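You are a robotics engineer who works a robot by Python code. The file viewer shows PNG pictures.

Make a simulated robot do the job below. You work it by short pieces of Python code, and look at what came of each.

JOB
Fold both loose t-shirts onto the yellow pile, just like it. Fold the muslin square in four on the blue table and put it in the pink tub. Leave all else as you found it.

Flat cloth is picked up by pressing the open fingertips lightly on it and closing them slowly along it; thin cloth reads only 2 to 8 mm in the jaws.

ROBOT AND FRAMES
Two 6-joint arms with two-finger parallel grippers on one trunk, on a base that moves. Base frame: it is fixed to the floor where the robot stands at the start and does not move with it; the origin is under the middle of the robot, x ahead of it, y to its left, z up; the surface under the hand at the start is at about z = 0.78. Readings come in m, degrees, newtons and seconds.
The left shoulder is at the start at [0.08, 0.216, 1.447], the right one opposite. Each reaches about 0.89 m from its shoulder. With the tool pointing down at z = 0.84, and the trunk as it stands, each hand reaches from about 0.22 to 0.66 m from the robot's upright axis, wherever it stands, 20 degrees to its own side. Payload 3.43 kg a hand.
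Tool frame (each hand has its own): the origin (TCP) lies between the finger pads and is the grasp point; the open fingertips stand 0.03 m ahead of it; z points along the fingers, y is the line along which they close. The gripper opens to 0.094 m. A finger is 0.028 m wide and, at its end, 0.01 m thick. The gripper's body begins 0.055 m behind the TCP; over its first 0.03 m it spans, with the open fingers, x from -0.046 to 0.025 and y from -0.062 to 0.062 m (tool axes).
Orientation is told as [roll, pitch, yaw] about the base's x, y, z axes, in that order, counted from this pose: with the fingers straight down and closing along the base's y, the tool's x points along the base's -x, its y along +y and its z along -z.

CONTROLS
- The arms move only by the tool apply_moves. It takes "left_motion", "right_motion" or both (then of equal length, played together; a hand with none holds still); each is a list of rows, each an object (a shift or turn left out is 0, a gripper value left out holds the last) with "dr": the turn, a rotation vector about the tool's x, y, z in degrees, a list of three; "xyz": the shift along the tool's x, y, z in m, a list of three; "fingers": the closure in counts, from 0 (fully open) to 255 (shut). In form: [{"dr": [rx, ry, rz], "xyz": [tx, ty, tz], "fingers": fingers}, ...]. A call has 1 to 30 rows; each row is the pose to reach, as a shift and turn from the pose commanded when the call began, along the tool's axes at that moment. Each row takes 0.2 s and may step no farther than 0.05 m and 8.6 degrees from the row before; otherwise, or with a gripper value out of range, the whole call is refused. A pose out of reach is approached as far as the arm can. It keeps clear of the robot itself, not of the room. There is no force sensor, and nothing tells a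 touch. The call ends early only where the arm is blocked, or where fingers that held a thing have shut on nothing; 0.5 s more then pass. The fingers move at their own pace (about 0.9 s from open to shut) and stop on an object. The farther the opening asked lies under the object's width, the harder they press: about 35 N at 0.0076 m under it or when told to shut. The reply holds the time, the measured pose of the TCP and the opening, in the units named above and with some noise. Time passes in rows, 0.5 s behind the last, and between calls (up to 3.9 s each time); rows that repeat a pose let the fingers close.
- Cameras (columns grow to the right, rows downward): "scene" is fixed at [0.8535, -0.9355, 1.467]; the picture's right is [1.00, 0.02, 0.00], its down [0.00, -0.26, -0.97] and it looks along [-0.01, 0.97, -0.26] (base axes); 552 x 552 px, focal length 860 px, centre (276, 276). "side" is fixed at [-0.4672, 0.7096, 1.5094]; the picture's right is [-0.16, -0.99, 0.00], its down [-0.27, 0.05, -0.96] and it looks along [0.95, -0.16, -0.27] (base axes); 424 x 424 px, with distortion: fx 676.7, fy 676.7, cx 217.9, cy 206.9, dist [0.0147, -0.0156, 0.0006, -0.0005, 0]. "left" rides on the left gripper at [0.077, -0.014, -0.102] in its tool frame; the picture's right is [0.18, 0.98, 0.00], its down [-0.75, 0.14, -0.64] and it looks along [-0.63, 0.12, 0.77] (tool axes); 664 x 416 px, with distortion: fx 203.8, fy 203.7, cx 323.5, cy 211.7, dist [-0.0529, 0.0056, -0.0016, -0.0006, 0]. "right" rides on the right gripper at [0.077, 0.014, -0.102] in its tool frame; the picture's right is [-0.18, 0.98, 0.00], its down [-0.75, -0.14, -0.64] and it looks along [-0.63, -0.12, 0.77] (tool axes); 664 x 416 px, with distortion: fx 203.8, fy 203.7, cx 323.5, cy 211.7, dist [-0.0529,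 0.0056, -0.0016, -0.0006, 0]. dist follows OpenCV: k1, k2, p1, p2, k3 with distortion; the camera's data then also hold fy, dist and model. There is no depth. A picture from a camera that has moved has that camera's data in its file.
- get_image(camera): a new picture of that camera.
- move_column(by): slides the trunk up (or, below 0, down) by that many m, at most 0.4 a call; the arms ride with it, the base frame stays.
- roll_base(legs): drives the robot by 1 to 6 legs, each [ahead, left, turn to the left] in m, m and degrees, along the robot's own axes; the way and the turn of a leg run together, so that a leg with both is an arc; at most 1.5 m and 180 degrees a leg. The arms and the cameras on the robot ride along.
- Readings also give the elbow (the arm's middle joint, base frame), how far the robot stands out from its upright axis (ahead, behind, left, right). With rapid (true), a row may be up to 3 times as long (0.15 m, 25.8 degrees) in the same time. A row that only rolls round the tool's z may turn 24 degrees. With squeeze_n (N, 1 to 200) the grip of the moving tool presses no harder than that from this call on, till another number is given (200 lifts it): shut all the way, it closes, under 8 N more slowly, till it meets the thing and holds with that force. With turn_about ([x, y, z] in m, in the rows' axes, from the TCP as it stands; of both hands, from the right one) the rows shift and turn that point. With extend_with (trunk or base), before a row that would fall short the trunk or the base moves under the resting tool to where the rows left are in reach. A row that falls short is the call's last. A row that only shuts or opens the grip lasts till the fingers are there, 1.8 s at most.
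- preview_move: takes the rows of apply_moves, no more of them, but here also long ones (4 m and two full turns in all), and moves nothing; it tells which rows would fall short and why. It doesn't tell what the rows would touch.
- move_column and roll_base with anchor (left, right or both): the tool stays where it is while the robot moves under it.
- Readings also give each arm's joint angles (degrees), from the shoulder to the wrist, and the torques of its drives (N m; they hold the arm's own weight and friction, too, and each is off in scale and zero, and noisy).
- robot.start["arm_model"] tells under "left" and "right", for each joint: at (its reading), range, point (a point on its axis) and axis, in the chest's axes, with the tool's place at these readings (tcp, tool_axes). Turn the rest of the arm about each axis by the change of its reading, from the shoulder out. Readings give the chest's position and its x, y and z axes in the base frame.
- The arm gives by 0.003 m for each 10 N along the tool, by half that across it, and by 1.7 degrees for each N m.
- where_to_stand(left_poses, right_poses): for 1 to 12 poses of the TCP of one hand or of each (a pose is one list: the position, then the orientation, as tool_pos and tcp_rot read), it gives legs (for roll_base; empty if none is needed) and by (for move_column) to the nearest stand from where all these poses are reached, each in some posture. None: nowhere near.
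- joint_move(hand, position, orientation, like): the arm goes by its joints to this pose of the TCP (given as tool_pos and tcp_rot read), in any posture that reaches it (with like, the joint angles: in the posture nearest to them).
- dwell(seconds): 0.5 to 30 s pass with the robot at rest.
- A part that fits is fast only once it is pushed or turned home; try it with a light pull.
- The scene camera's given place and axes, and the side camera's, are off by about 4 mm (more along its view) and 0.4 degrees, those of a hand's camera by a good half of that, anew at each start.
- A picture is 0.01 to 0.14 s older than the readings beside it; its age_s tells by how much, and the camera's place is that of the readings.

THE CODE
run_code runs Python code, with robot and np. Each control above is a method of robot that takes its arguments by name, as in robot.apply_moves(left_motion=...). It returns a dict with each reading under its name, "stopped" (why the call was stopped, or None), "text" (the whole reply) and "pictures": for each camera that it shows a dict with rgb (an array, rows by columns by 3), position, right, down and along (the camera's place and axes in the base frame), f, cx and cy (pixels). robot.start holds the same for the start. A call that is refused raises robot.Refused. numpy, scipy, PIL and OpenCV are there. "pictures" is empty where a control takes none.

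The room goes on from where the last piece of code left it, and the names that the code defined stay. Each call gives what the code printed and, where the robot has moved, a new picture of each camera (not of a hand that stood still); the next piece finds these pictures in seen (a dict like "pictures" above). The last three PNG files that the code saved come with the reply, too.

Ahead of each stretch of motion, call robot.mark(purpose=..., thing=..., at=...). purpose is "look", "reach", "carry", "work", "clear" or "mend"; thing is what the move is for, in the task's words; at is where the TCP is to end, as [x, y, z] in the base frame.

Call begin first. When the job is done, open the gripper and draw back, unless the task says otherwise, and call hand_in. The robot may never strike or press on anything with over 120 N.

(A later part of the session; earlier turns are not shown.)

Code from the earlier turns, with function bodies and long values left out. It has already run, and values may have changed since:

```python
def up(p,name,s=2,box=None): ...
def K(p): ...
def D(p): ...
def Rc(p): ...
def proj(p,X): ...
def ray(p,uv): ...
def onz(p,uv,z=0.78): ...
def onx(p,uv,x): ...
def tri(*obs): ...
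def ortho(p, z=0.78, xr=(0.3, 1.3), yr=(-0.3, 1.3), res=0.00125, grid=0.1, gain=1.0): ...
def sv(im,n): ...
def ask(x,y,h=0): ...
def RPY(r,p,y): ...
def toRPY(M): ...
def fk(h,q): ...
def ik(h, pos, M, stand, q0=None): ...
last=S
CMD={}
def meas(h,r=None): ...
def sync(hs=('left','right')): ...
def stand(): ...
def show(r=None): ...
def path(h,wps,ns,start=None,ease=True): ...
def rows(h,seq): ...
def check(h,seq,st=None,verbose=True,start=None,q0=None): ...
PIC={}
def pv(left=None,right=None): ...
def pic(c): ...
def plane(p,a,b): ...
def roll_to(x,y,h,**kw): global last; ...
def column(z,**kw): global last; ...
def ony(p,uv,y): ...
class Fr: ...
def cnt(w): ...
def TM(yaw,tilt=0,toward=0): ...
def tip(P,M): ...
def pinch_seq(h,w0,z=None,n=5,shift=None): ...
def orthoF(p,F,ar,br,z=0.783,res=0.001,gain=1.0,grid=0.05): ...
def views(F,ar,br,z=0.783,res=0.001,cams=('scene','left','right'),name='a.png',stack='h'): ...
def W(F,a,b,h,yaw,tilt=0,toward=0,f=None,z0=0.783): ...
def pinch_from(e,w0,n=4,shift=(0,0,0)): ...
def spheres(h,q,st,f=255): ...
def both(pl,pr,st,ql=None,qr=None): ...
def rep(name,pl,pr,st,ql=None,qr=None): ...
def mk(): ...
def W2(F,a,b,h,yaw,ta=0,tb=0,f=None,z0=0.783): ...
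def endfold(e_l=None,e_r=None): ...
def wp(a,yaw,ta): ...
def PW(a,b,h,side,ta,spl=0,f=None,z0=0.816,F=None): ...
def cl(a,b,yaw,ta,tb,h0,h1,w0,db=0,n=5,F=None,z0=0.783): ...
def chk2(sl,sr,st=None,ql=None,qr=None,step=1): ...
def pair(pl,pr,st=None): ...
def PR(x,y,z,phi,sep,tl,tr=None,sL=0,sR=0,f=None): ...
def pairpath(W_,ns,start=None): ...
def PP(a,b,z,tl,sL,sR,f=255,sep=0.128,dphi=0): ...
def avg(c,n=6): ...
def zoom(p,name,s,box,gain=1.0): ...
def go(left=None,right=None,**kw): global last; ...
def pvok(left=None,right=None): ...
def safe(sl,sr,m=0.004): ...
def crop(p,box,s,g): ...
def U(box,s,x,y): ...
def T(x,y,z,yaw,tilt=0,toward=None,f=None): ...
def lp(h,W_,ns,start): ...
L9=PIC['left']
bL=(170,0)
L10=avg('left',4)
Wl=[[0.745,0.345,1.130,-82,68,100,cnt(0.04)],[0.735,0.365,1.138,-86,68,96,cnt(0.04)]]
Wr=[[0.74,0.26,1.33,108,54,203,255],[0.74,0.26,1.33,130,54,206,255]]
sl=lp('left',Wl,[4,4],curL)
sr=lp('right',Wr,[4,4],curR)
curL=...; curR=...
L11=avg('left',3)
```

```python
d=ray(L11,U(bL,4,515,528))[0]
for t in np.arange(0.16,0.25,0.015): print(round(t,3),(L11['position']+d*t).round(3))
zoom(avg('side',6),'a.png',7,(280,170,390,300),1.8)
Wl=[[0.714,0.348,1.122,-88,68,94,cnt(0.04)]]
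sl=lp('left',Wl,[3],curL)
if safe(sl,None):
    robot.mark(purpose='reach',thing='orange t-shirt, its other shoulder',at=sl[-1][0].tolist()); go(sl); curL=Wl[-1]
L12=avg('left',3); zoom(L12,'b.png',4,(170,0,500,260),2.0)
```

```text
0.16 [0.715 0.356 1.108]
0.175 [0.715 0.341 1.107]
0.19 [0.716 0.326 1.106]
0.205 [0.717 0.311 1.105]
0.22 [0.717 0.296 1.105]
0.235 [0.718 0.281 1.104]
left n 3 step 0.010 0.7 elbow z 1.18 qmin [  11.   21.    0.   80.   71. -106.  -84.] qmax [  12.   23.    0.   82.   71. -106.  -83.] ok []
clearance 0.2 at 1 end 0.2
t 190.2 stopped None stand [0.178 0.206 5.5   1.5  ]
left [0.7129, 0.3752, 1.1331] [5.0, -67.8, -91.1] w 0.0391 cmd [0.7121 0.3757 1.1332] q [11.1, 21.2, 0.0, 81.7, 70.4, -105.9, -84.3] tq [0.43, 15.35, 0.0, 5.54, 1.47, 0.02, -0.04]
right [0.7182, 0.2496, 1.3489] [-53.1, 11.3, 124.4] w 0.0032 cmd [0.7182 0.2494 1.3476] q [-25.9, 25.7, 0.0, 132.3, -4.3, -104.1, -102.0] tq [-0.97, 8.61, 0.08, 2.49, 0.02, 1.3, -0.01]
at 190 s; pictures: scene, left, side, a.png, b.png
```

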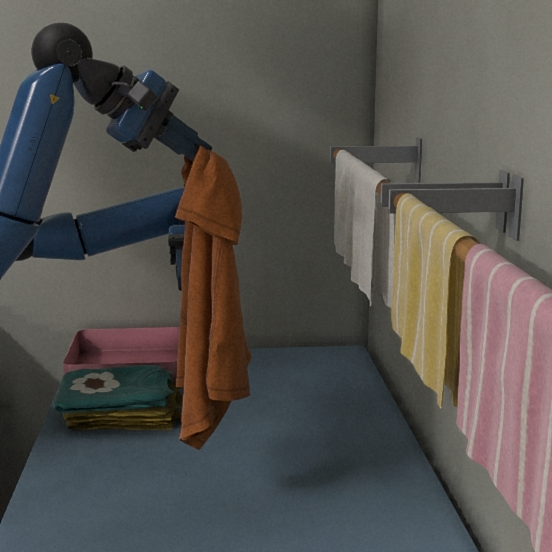

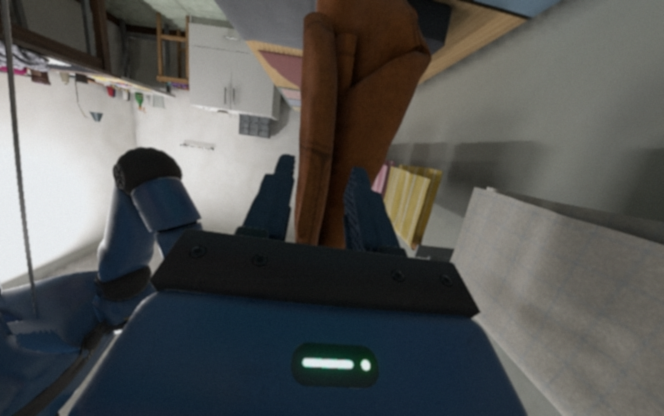

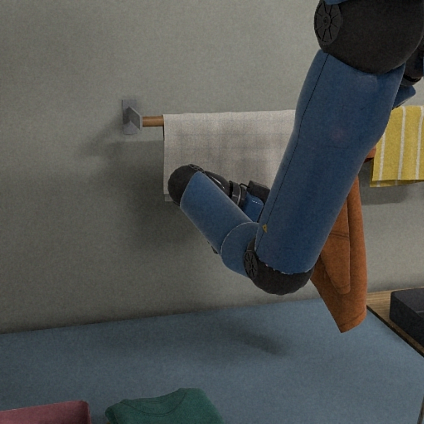

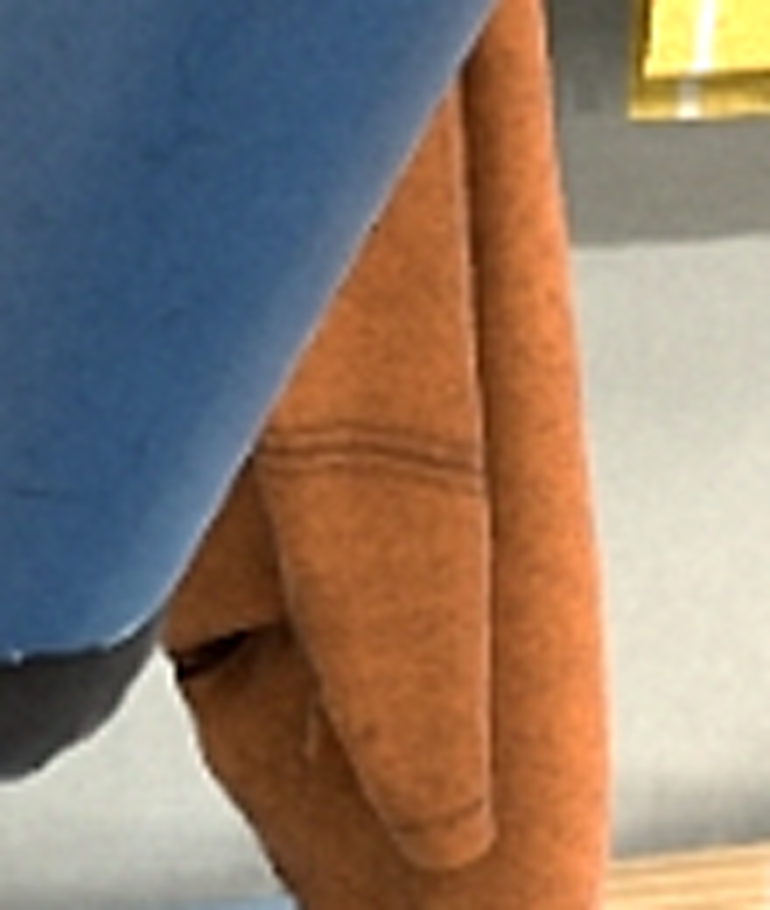

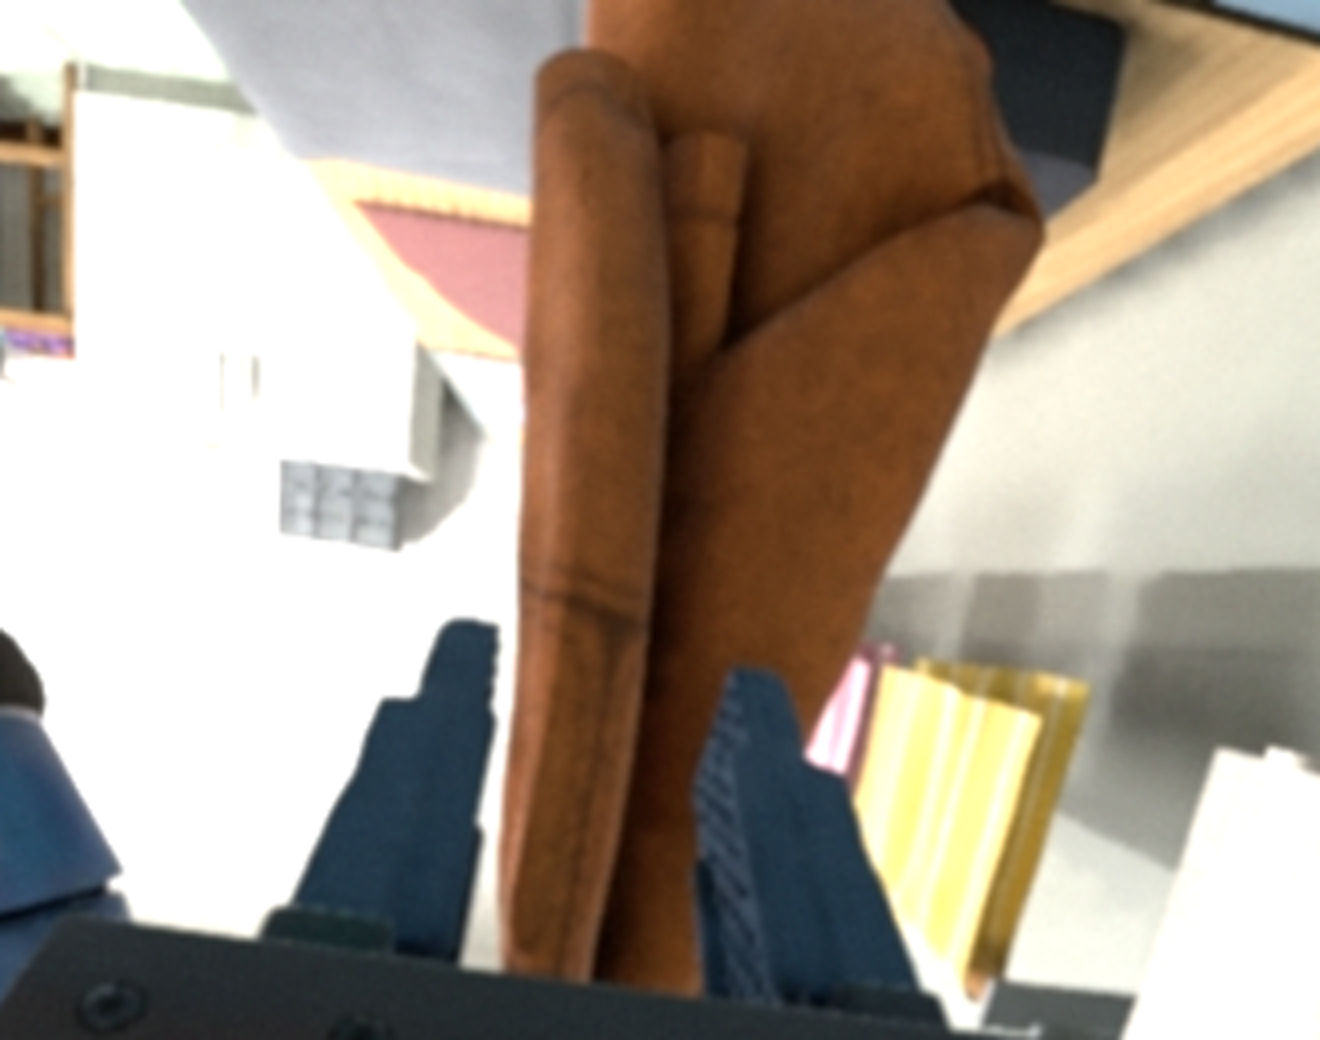

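```python
X,e_=tri((L11,U(bL,4,517,530)),(L12,U(bL,4,612,618))); X2,e2=tri((PIC['side'],U((280,170),7,258,445)),(L12,U(bL,4,612,618))); print(X,e_,X2,e2)
Xs=np.array([X[0],np.clip((X[1]+X2[1])/2,0.31,0.345),X[2]]); zt=TM(-88,68,94)[:,2]; tg=Xs+0.02*zt+[-0.002,0,0.009]; print(tg)
Wl=[[*tg,-88,68,94,cnt(0.04)]]
sl=lp('left',Wl,[4],curL)
if safe(sl,None): go(sl); curL=Wl[-1]
zoom(avg('left',3),'b.png',4,(170,0,500,260),2.0)
```

```text
[0.7171 0.3067 1.1057] [0.0002, 0.0002] [0.7151 0.3213 1.1055] [0.0001, 0.0001]
[0.71639354 0.29550149 1.10720787]
left n 4 step 0.014 0.0 elbow z 1.17 qmin [   5.   19.    0.   82.   69. -105.  -84.] qmax [   9.   20.    0.   82.   70. -100.  -84.] ok []
clearance 0.173 at 3 end 0.173
t 191.6 stopped None stand [0.178 0.206 5.5   1.5  ]
left [0.7153, 0.3227, 1.1182] [4.9, -67.8, -91.1] w 0.0391 cmd [0.7145 0.3232 1.1184] q [4.9, 19.3, 0.0, 81.8, 69.2, -99.7, -83.8] tq [0.87, 14.3, -0.07, 6.02, 1.6, -0.01, -0.03]
right [0.7184, 0.2495, 1.3488] [-53.1, 11.3, 124.4] w 0.0032 cmd [0.7182 0.2494 1.3476] q [-25.9, 25.7, 0.0, 132.3, -4.3, -104.1, -102.0] tq [-0.72, 8.65, -0.06, 3.03, 0.07, 1.26, -0.02]
at 192 s; pictures: scene, left, side, b.png
```

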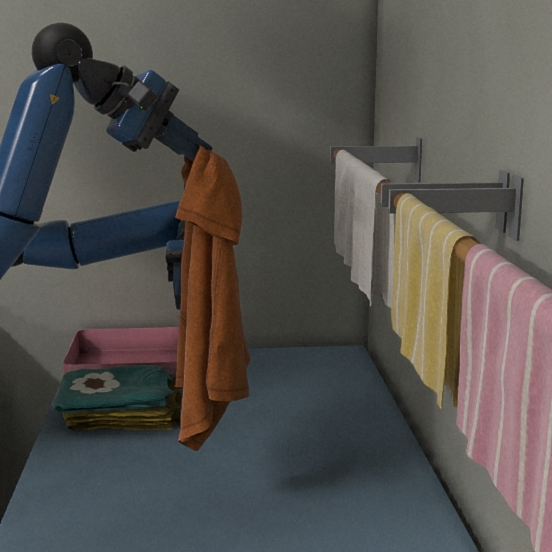

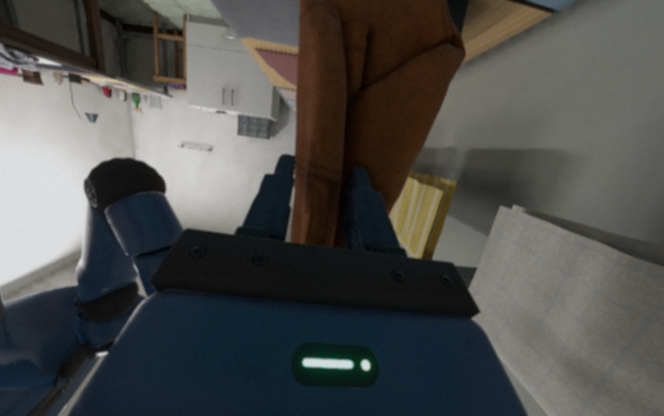

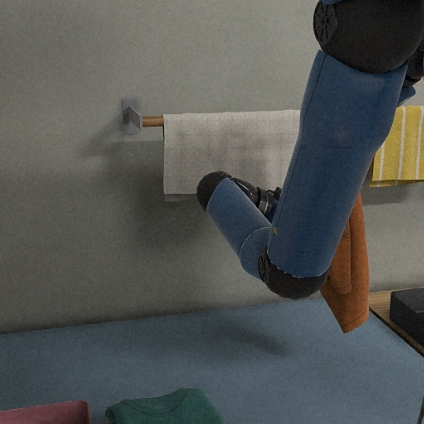

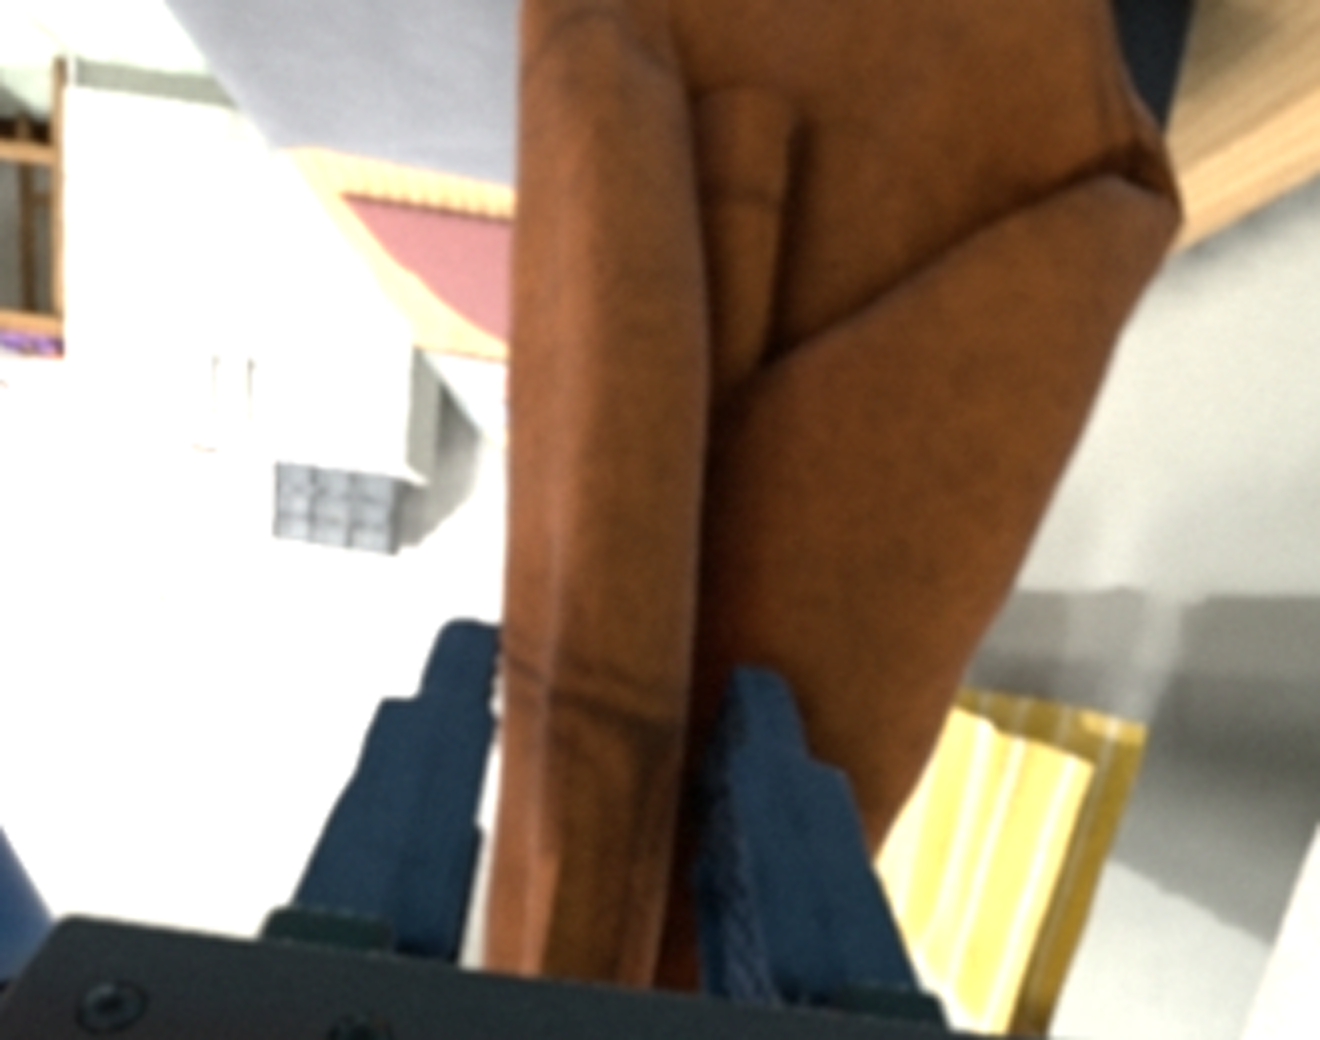

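```python
e=CMD['left']; robot.mark(purpose='work',thing='orange t-shirt, grip its other shoulder',at=e[0].tolist())
go([(e[0],e[1],f) for f in (175,200,215,255,255)]); curL[6]=255
zoom(avg('left',2),'b.png',3,(170,0,500,260),2.0)
Wl=[[0.722,0.35,1.15,-87,62,115,255],[0.725,0.405,1.23,-86,52,150,255],[0.72,0.42,1.275,-85,50,178,255]]
Wr=[[0.738,0.25,1.32,120,54,204,255],[0.74,0.205,1.295,104,52,196,255],[0.745,0.175,1.275,95,50,188,255]]
ns=[5,7,6]; sl=lp('left',Wl,ns,curL); sr=lp('right',Wr,ns,curR)
print([round(float(np.linalg.norm(a[0]+0.03*a[1][:,2]-b[0]-0.03*b[1][:,2])),3) for a,b in zip(sl,sr)])
if last['left_gripper_width']>0.002 and safe(sl,sr):
    robot.mark(purpose='work',thing='orange t-shirt, spread it by its shoulders',at=sl[-1][0].tolist()); go(sl,sr); curL,curR=Wl[-1],Wr[-1]
```

```text
t 198.5 stopped None stand [0.178 0.206 5.5   1.5  ]
left [0.7157, 0.3234, 1.1188] [4.8, -67.8, -91.0] w 0.0067 cmd [0.7145 0.3232 1.1184] q [5.0, 19.4, 0.0, 81.8, 69.2, -99.8, -83.8] tq [0.49, 14.51, -0.09, 5.77, 1.54, 0.02, 0.02]
right [0.7184, 0.2497, 1.3488] [-53.0, 11.3, 124.4] w 0.0032 cmd [0.7182 0.2494 1.3476] q [-25.9, 25.7, 0.0, 132.3, -4.3, -104.1, -102.0] tq [-1.34, 8.38, 0.15, 2.88, -0.02, 1.23, -0.03]
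[0.22, 0.214, 0.208, 0.203, 0.198, 0.194, 0.192, 0.192, 0.195, 0.199, 0.205, 0.211, 0.216, 0.223, 0.229, 0.235, 0.241, 0.246]
left n 18 step 0.015 5.2 elbow z 1.15 qmin [  -6.   10.    0.   87.    1. -103.  -85.] qmax [ 10.  17.   0. 139.  68. -93. -81.] ok []
right n 18 step 0.008 2.2 elbow z 1.16 qmin [ -26.   17.    0.  133.  -15. -104. -100.] qmax [ -22.   25.    0.  135.   -5. -103.  -78.] ok []
clearance 0.162 at 17 end 0.162
t 202.6 stopped None stand [0.178 0.206 5.5   1.5  ]
left [0.698, 0.4202, 1.2949] [50.0, -5.4, -87.5] w 0.0067 cmd [0.697  0.4208 1.2943] q [-5.7, 14.9, 0.0, 138.3, 1.4, -103.0, -83.7] tq [0.86, 11.54, -0.07, 4.51, 0.02, 0.68, 0.0]
right [0.7225, 0.172, 1.2953] [-50.0, -2.0, 96.1] w 0.0032 cmd [0.7222 0.1718 1.2943] q [-22.2, 17.6, 0.0, 133.9, -15.4, -102.7, -77.8] tq [-0.75, 7.83, -0.17, 2.25, -0.33, 1.11, 0.02]
at 203 s; pictures: scene, right, left, side, b.png
```

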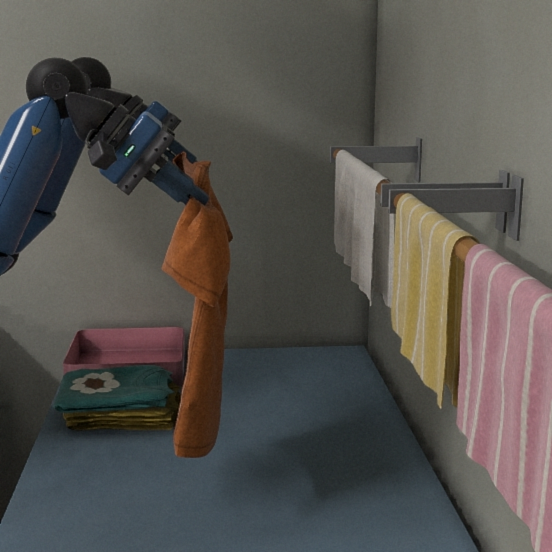

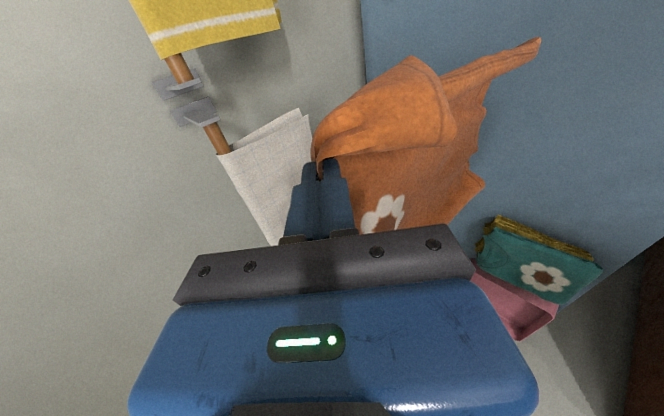

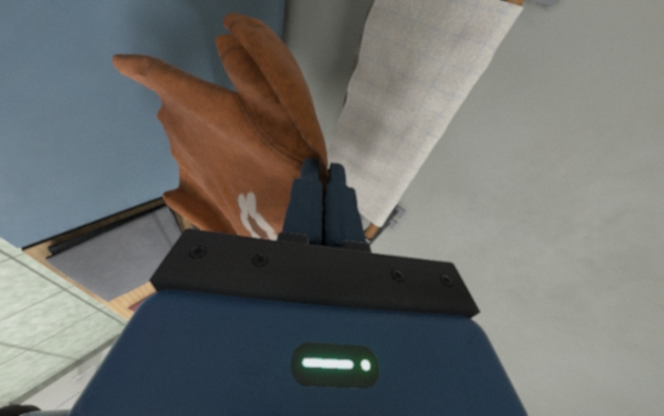

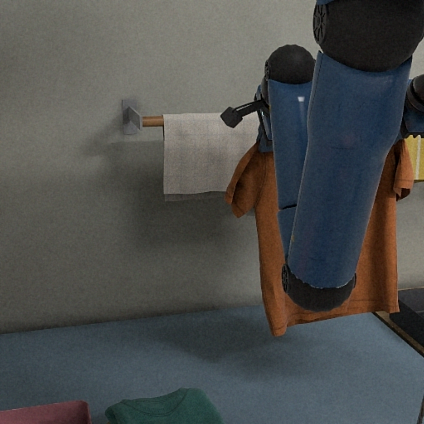

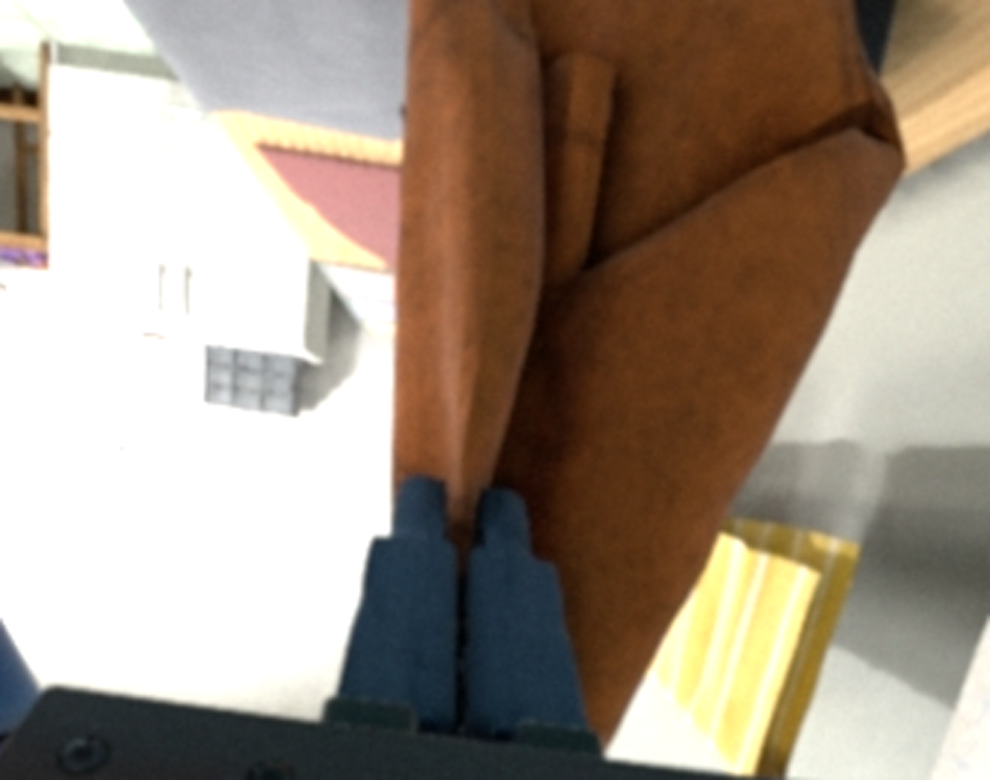

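```python
zoom(avg('side',6),'a.png',5,(205,110,424,350),1.8); zoom(avg('scene',6),'b.png',4,(130,130,270,470),2.0)
sv(np.vstack([crop(avg('left',3),(90,0,400,250),3,1.6),crop(avg('right',3),(270,10,580,260),3,1.4)]),'c.png')
```

```text
at 204 s; pictures: a.png, b.png, c.png
```

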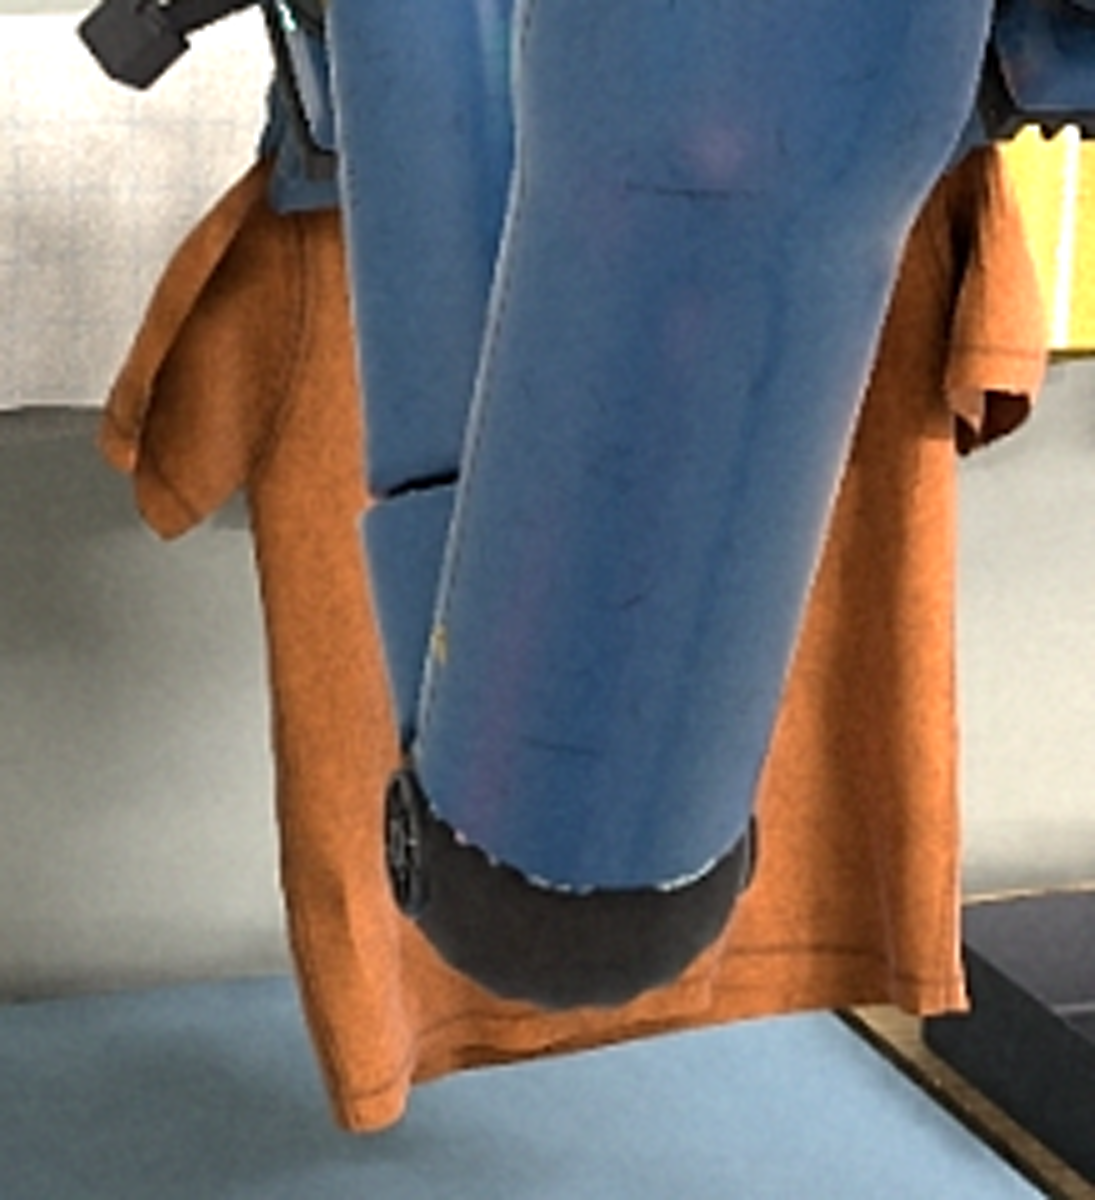

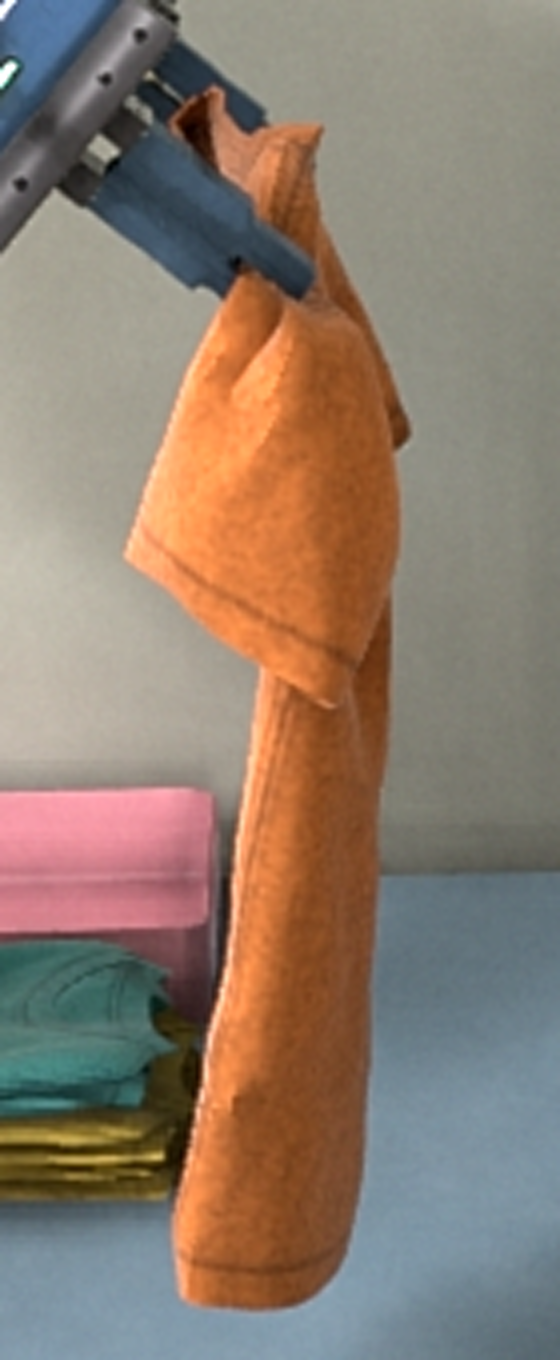

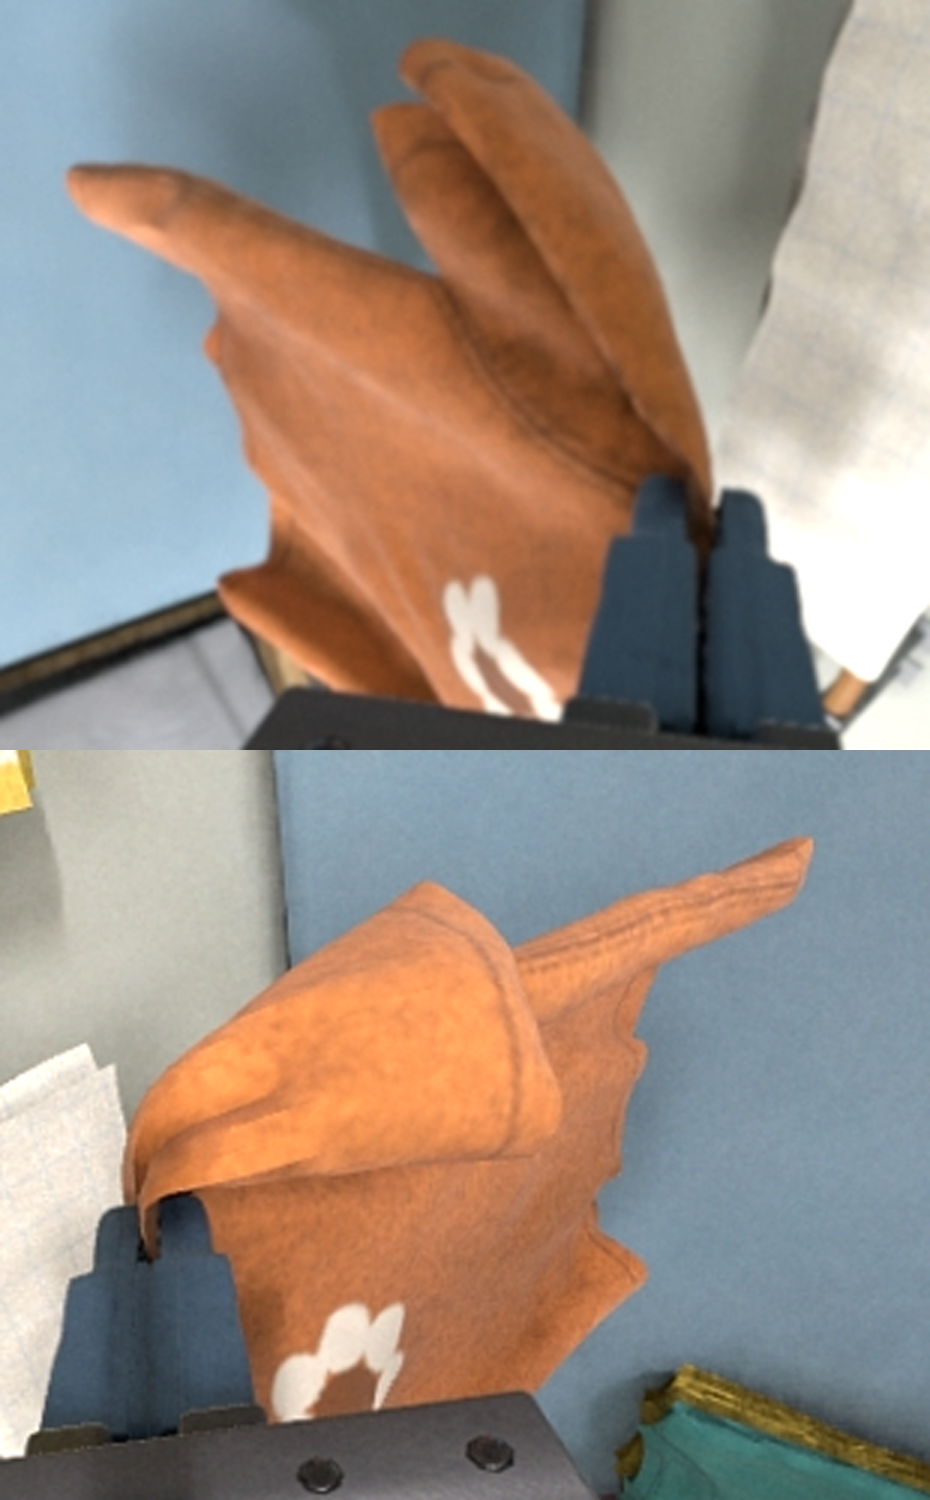

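```python
X0=Fr(0.414,0.266,4.8)
def XP(a,z,sep,tw,tilt,spl=0,f=255,b=0,F=None):
    F=F or X0; out=[]
    for sg in (1,-1):
        p=F(a,b+sg*sep/2,z); out.append([p[0],p[1],p[2],F.deg-sg*(90+tw),tilt,F.deg+180-sg*spl,f])
    return out
def run2(Ws,ns,m=0.004,mark=None,**kw):
    global curL,curR
    sl=lp('left',[w[0] for w in Ws],ns,curL); sr=lp('right',[w[1] for w in Ws],ns,curR)
    if safe(sl,sr,m):
        if mark: robot.mark(purpose=mark[0],thing=mark[1],at=sr[-1][0].tolist())
        if go(sl,sr,**kw): curL,curR=list(Ws[-1][0]),list(Ws[-1][1]); return True
    return False
run2([XP(0.35,1.26,0.257,12,42),XP(0.40,1.245,0.266,28,34)],[6,6],mark=('carry','orange t-shirt, to lay it face down'))
robot.dwell(seconds=1.0)
zoom(avg('side',6),'a.png',4,(190,110,424,370),1.8); zoom(avg('scene',6),'b.png',3,(170,130,400,490),2.0)
sv(np.vstack([crop(avg('left',3),(60,0,420,250),3,1.6),crop(avg('right',3),(230,0,590,250),3,1.4)]),'c.png')
```

```text
left n 12 step 0.010 3.2 elbow z 1.16 qmin [  -9.   16.    0.  113.   -5. -110. -114.] qmax [  -6.   30.    0.  137.   -1. -104.  -86.] ok []
right n 12 step 0.011 3.3 elbow z 1.17 qmin [ -22.   18.    0.  111.  -15. -109. -108.] qmax [ -15.   31.    0.  133.   -9. -104.  -80.] ok []
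clearance 0.138 at 11 end 0.138
t 206.6 stopped None stand [0.178 0.206 5.5   1.5  ]
left [0.7866, 0.4302, 1.2696] [30.6, 15.3, -108.9] w 0.0067 cmd [0.7848 0.4306 1.2699] q [-6.4, 30.8, 0.0, 112.6, -3.7, -109.5, -114.3] tq [1.23, 17.28, -0.06, 4.91, -0.49, 0.52, -0.05]
right [0.8086, 0.1665, 1.2702] [-30.7, 15.1, 118.6] w 0.0032 cmd [0.807  0.1655 1.2699] q [-15.3, 32.0, 0.0, 110.3, -9.2, -109.0, -107.8] tq [-0.29, 10.92, 0.55, 3.07, -0.64, 0.93, -0.15]
at 209 s; pictures: scene, right, left, side, a.png, b.png, c.png
```

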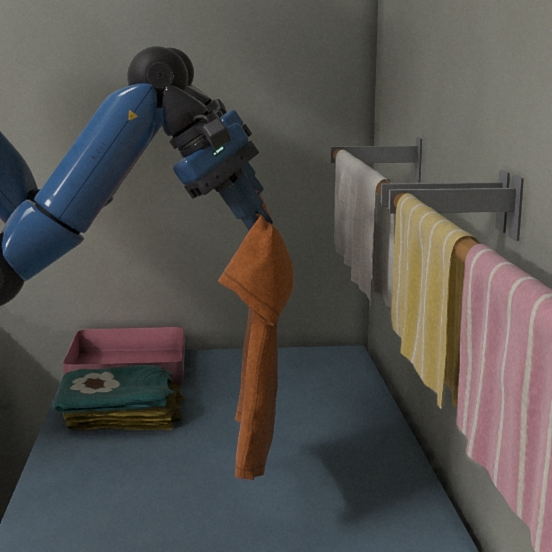

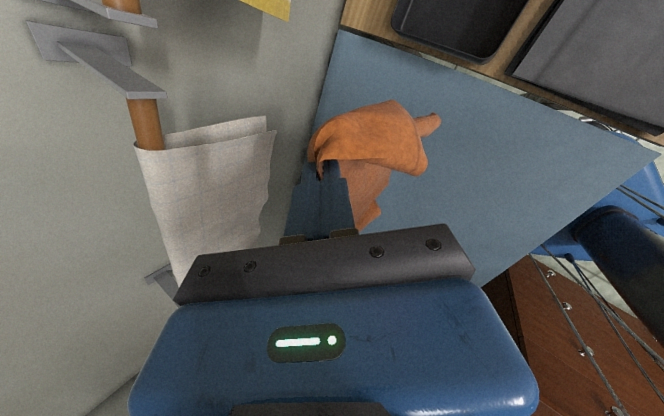

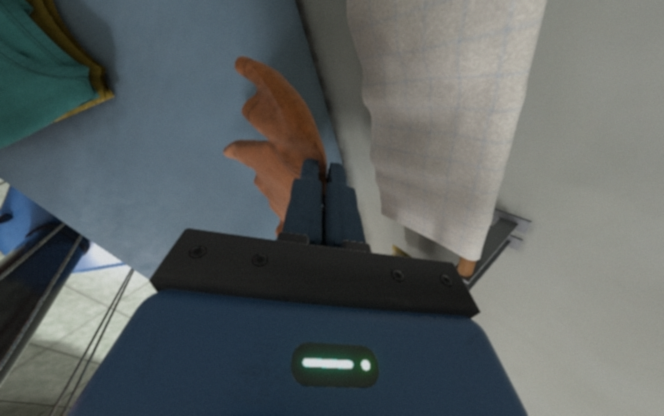

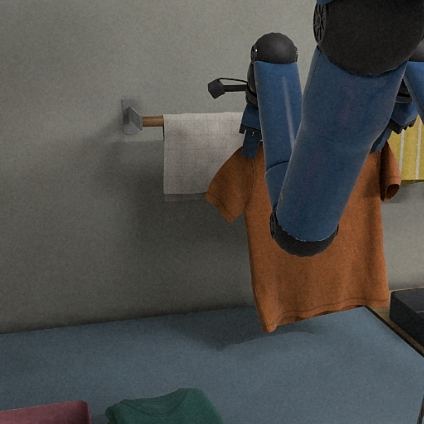

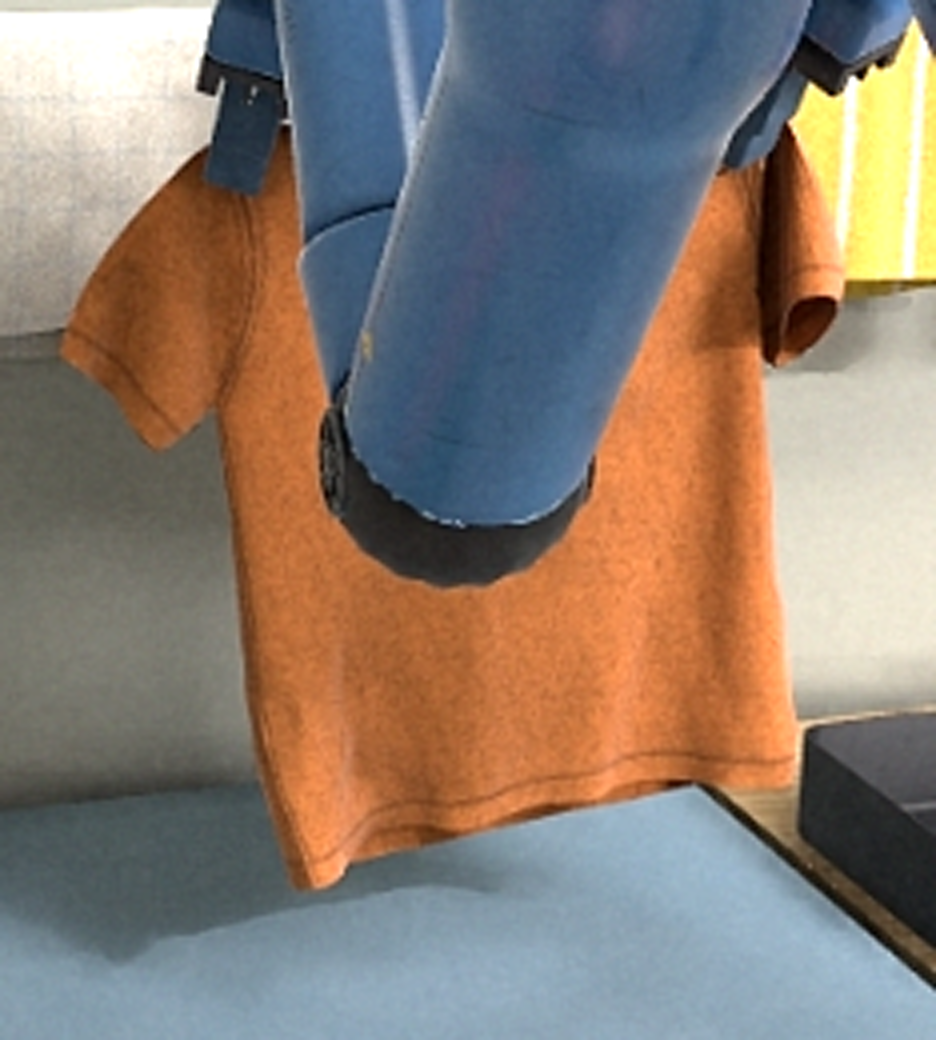

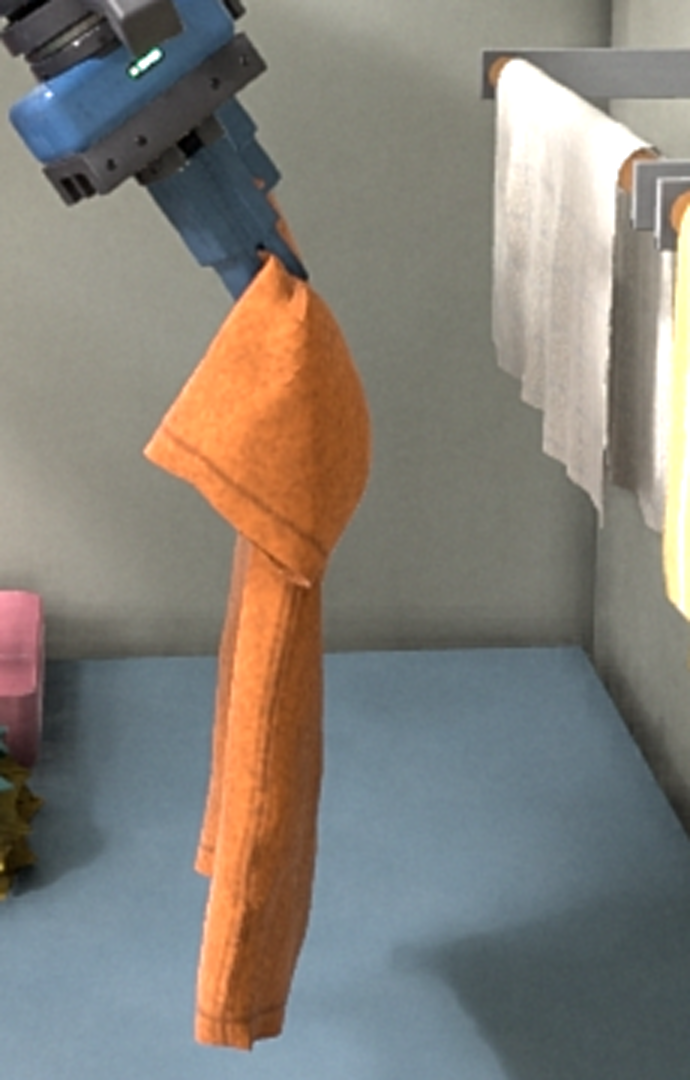

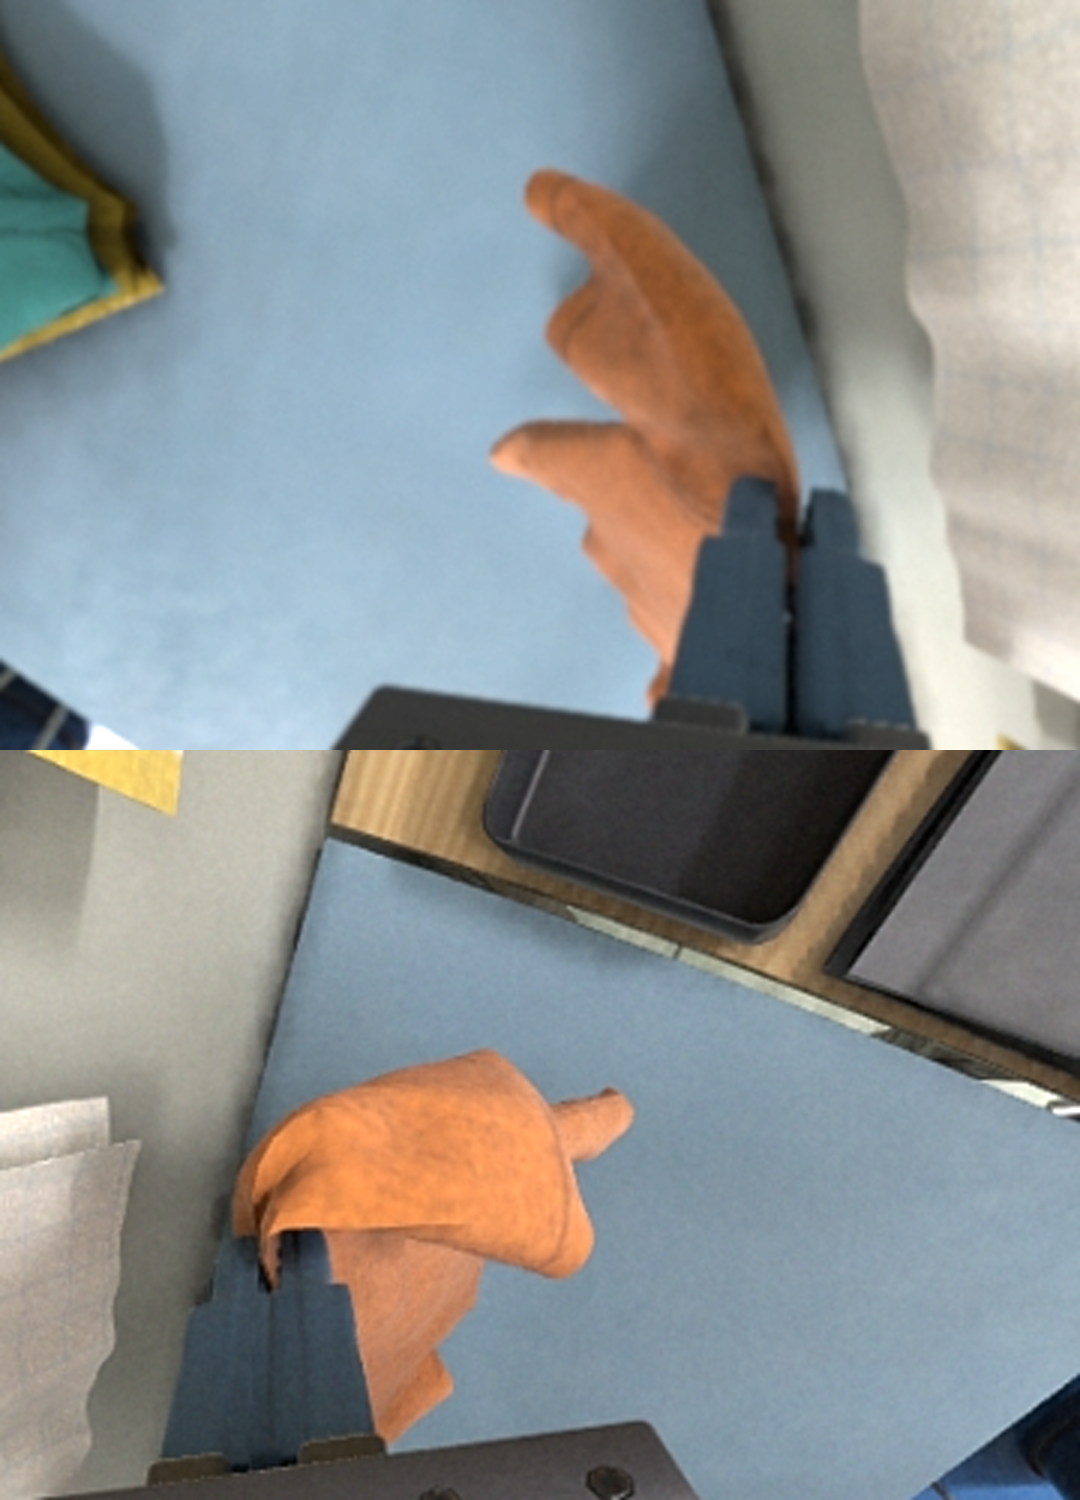

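```python
run2([XP(0.455,1.225,0.266,28,32),XP(0.475,1.198,0.266,28,31),XP(0.455,1.174,0.266,28,31),XP(0.385,1.135,0.266,28,33),XP(0.28,1.05,0.266,28,36)],[4,3,2,4,6],mark=('carry','orange t-shirt, lay it face down'))
zoom(avg('side',4),'a.png',4,(170,180,424,424),1.8); zoom(avg('scene',4),'b.png',4,(110,280,360,540),2.0)
```

```text
left n 19 step 0.024 0.7 elbow z 1.14 qmin [  -9.   -5.    0.   91.   -5. -108. -114.] qmax [  -6.   37.    0.  120.   -2.  -80. -111.] ok []
right n 19 step 0.024 0.7 elbow z 1.14 qmin [ -21.   -3.    0.   89.  -13. -107. -108.] qmax [-13.  38.   0. 118.  -7. -82. -98.] ok []
clearance 0.138 at 0 end 0.138
t 212.8 stopped None stand [0.178 0.206 5.5   1.5  ]
left [0.6648, 0.4204, 1.075] [32.7, 16.0, -108.5] w 0.0067 cmd [0.6643 0.4205 1.0743] q [-8.6, -4.4, 0.0, 120.1, -4.8, -80.1, -110.6] tq [1.42, 8.07, -0.06, 6.05, -0.47, 0.48, -0.11]
right [0.6857, 0.1554, 1.0765] [-32.9, 15.9, 117.9] w 0.0032 cmd [0.6866 0.1554 1.0743] q [-21.4, -2.0, 0.0, 117.9, -12.8, -82.0, -98.0] tq [0.43, 4.57, 0.3, 4.18, -0.68, 0.72, -0.04]
at 214 s; pictures: scene, right, left, side, a.png, b.png
```

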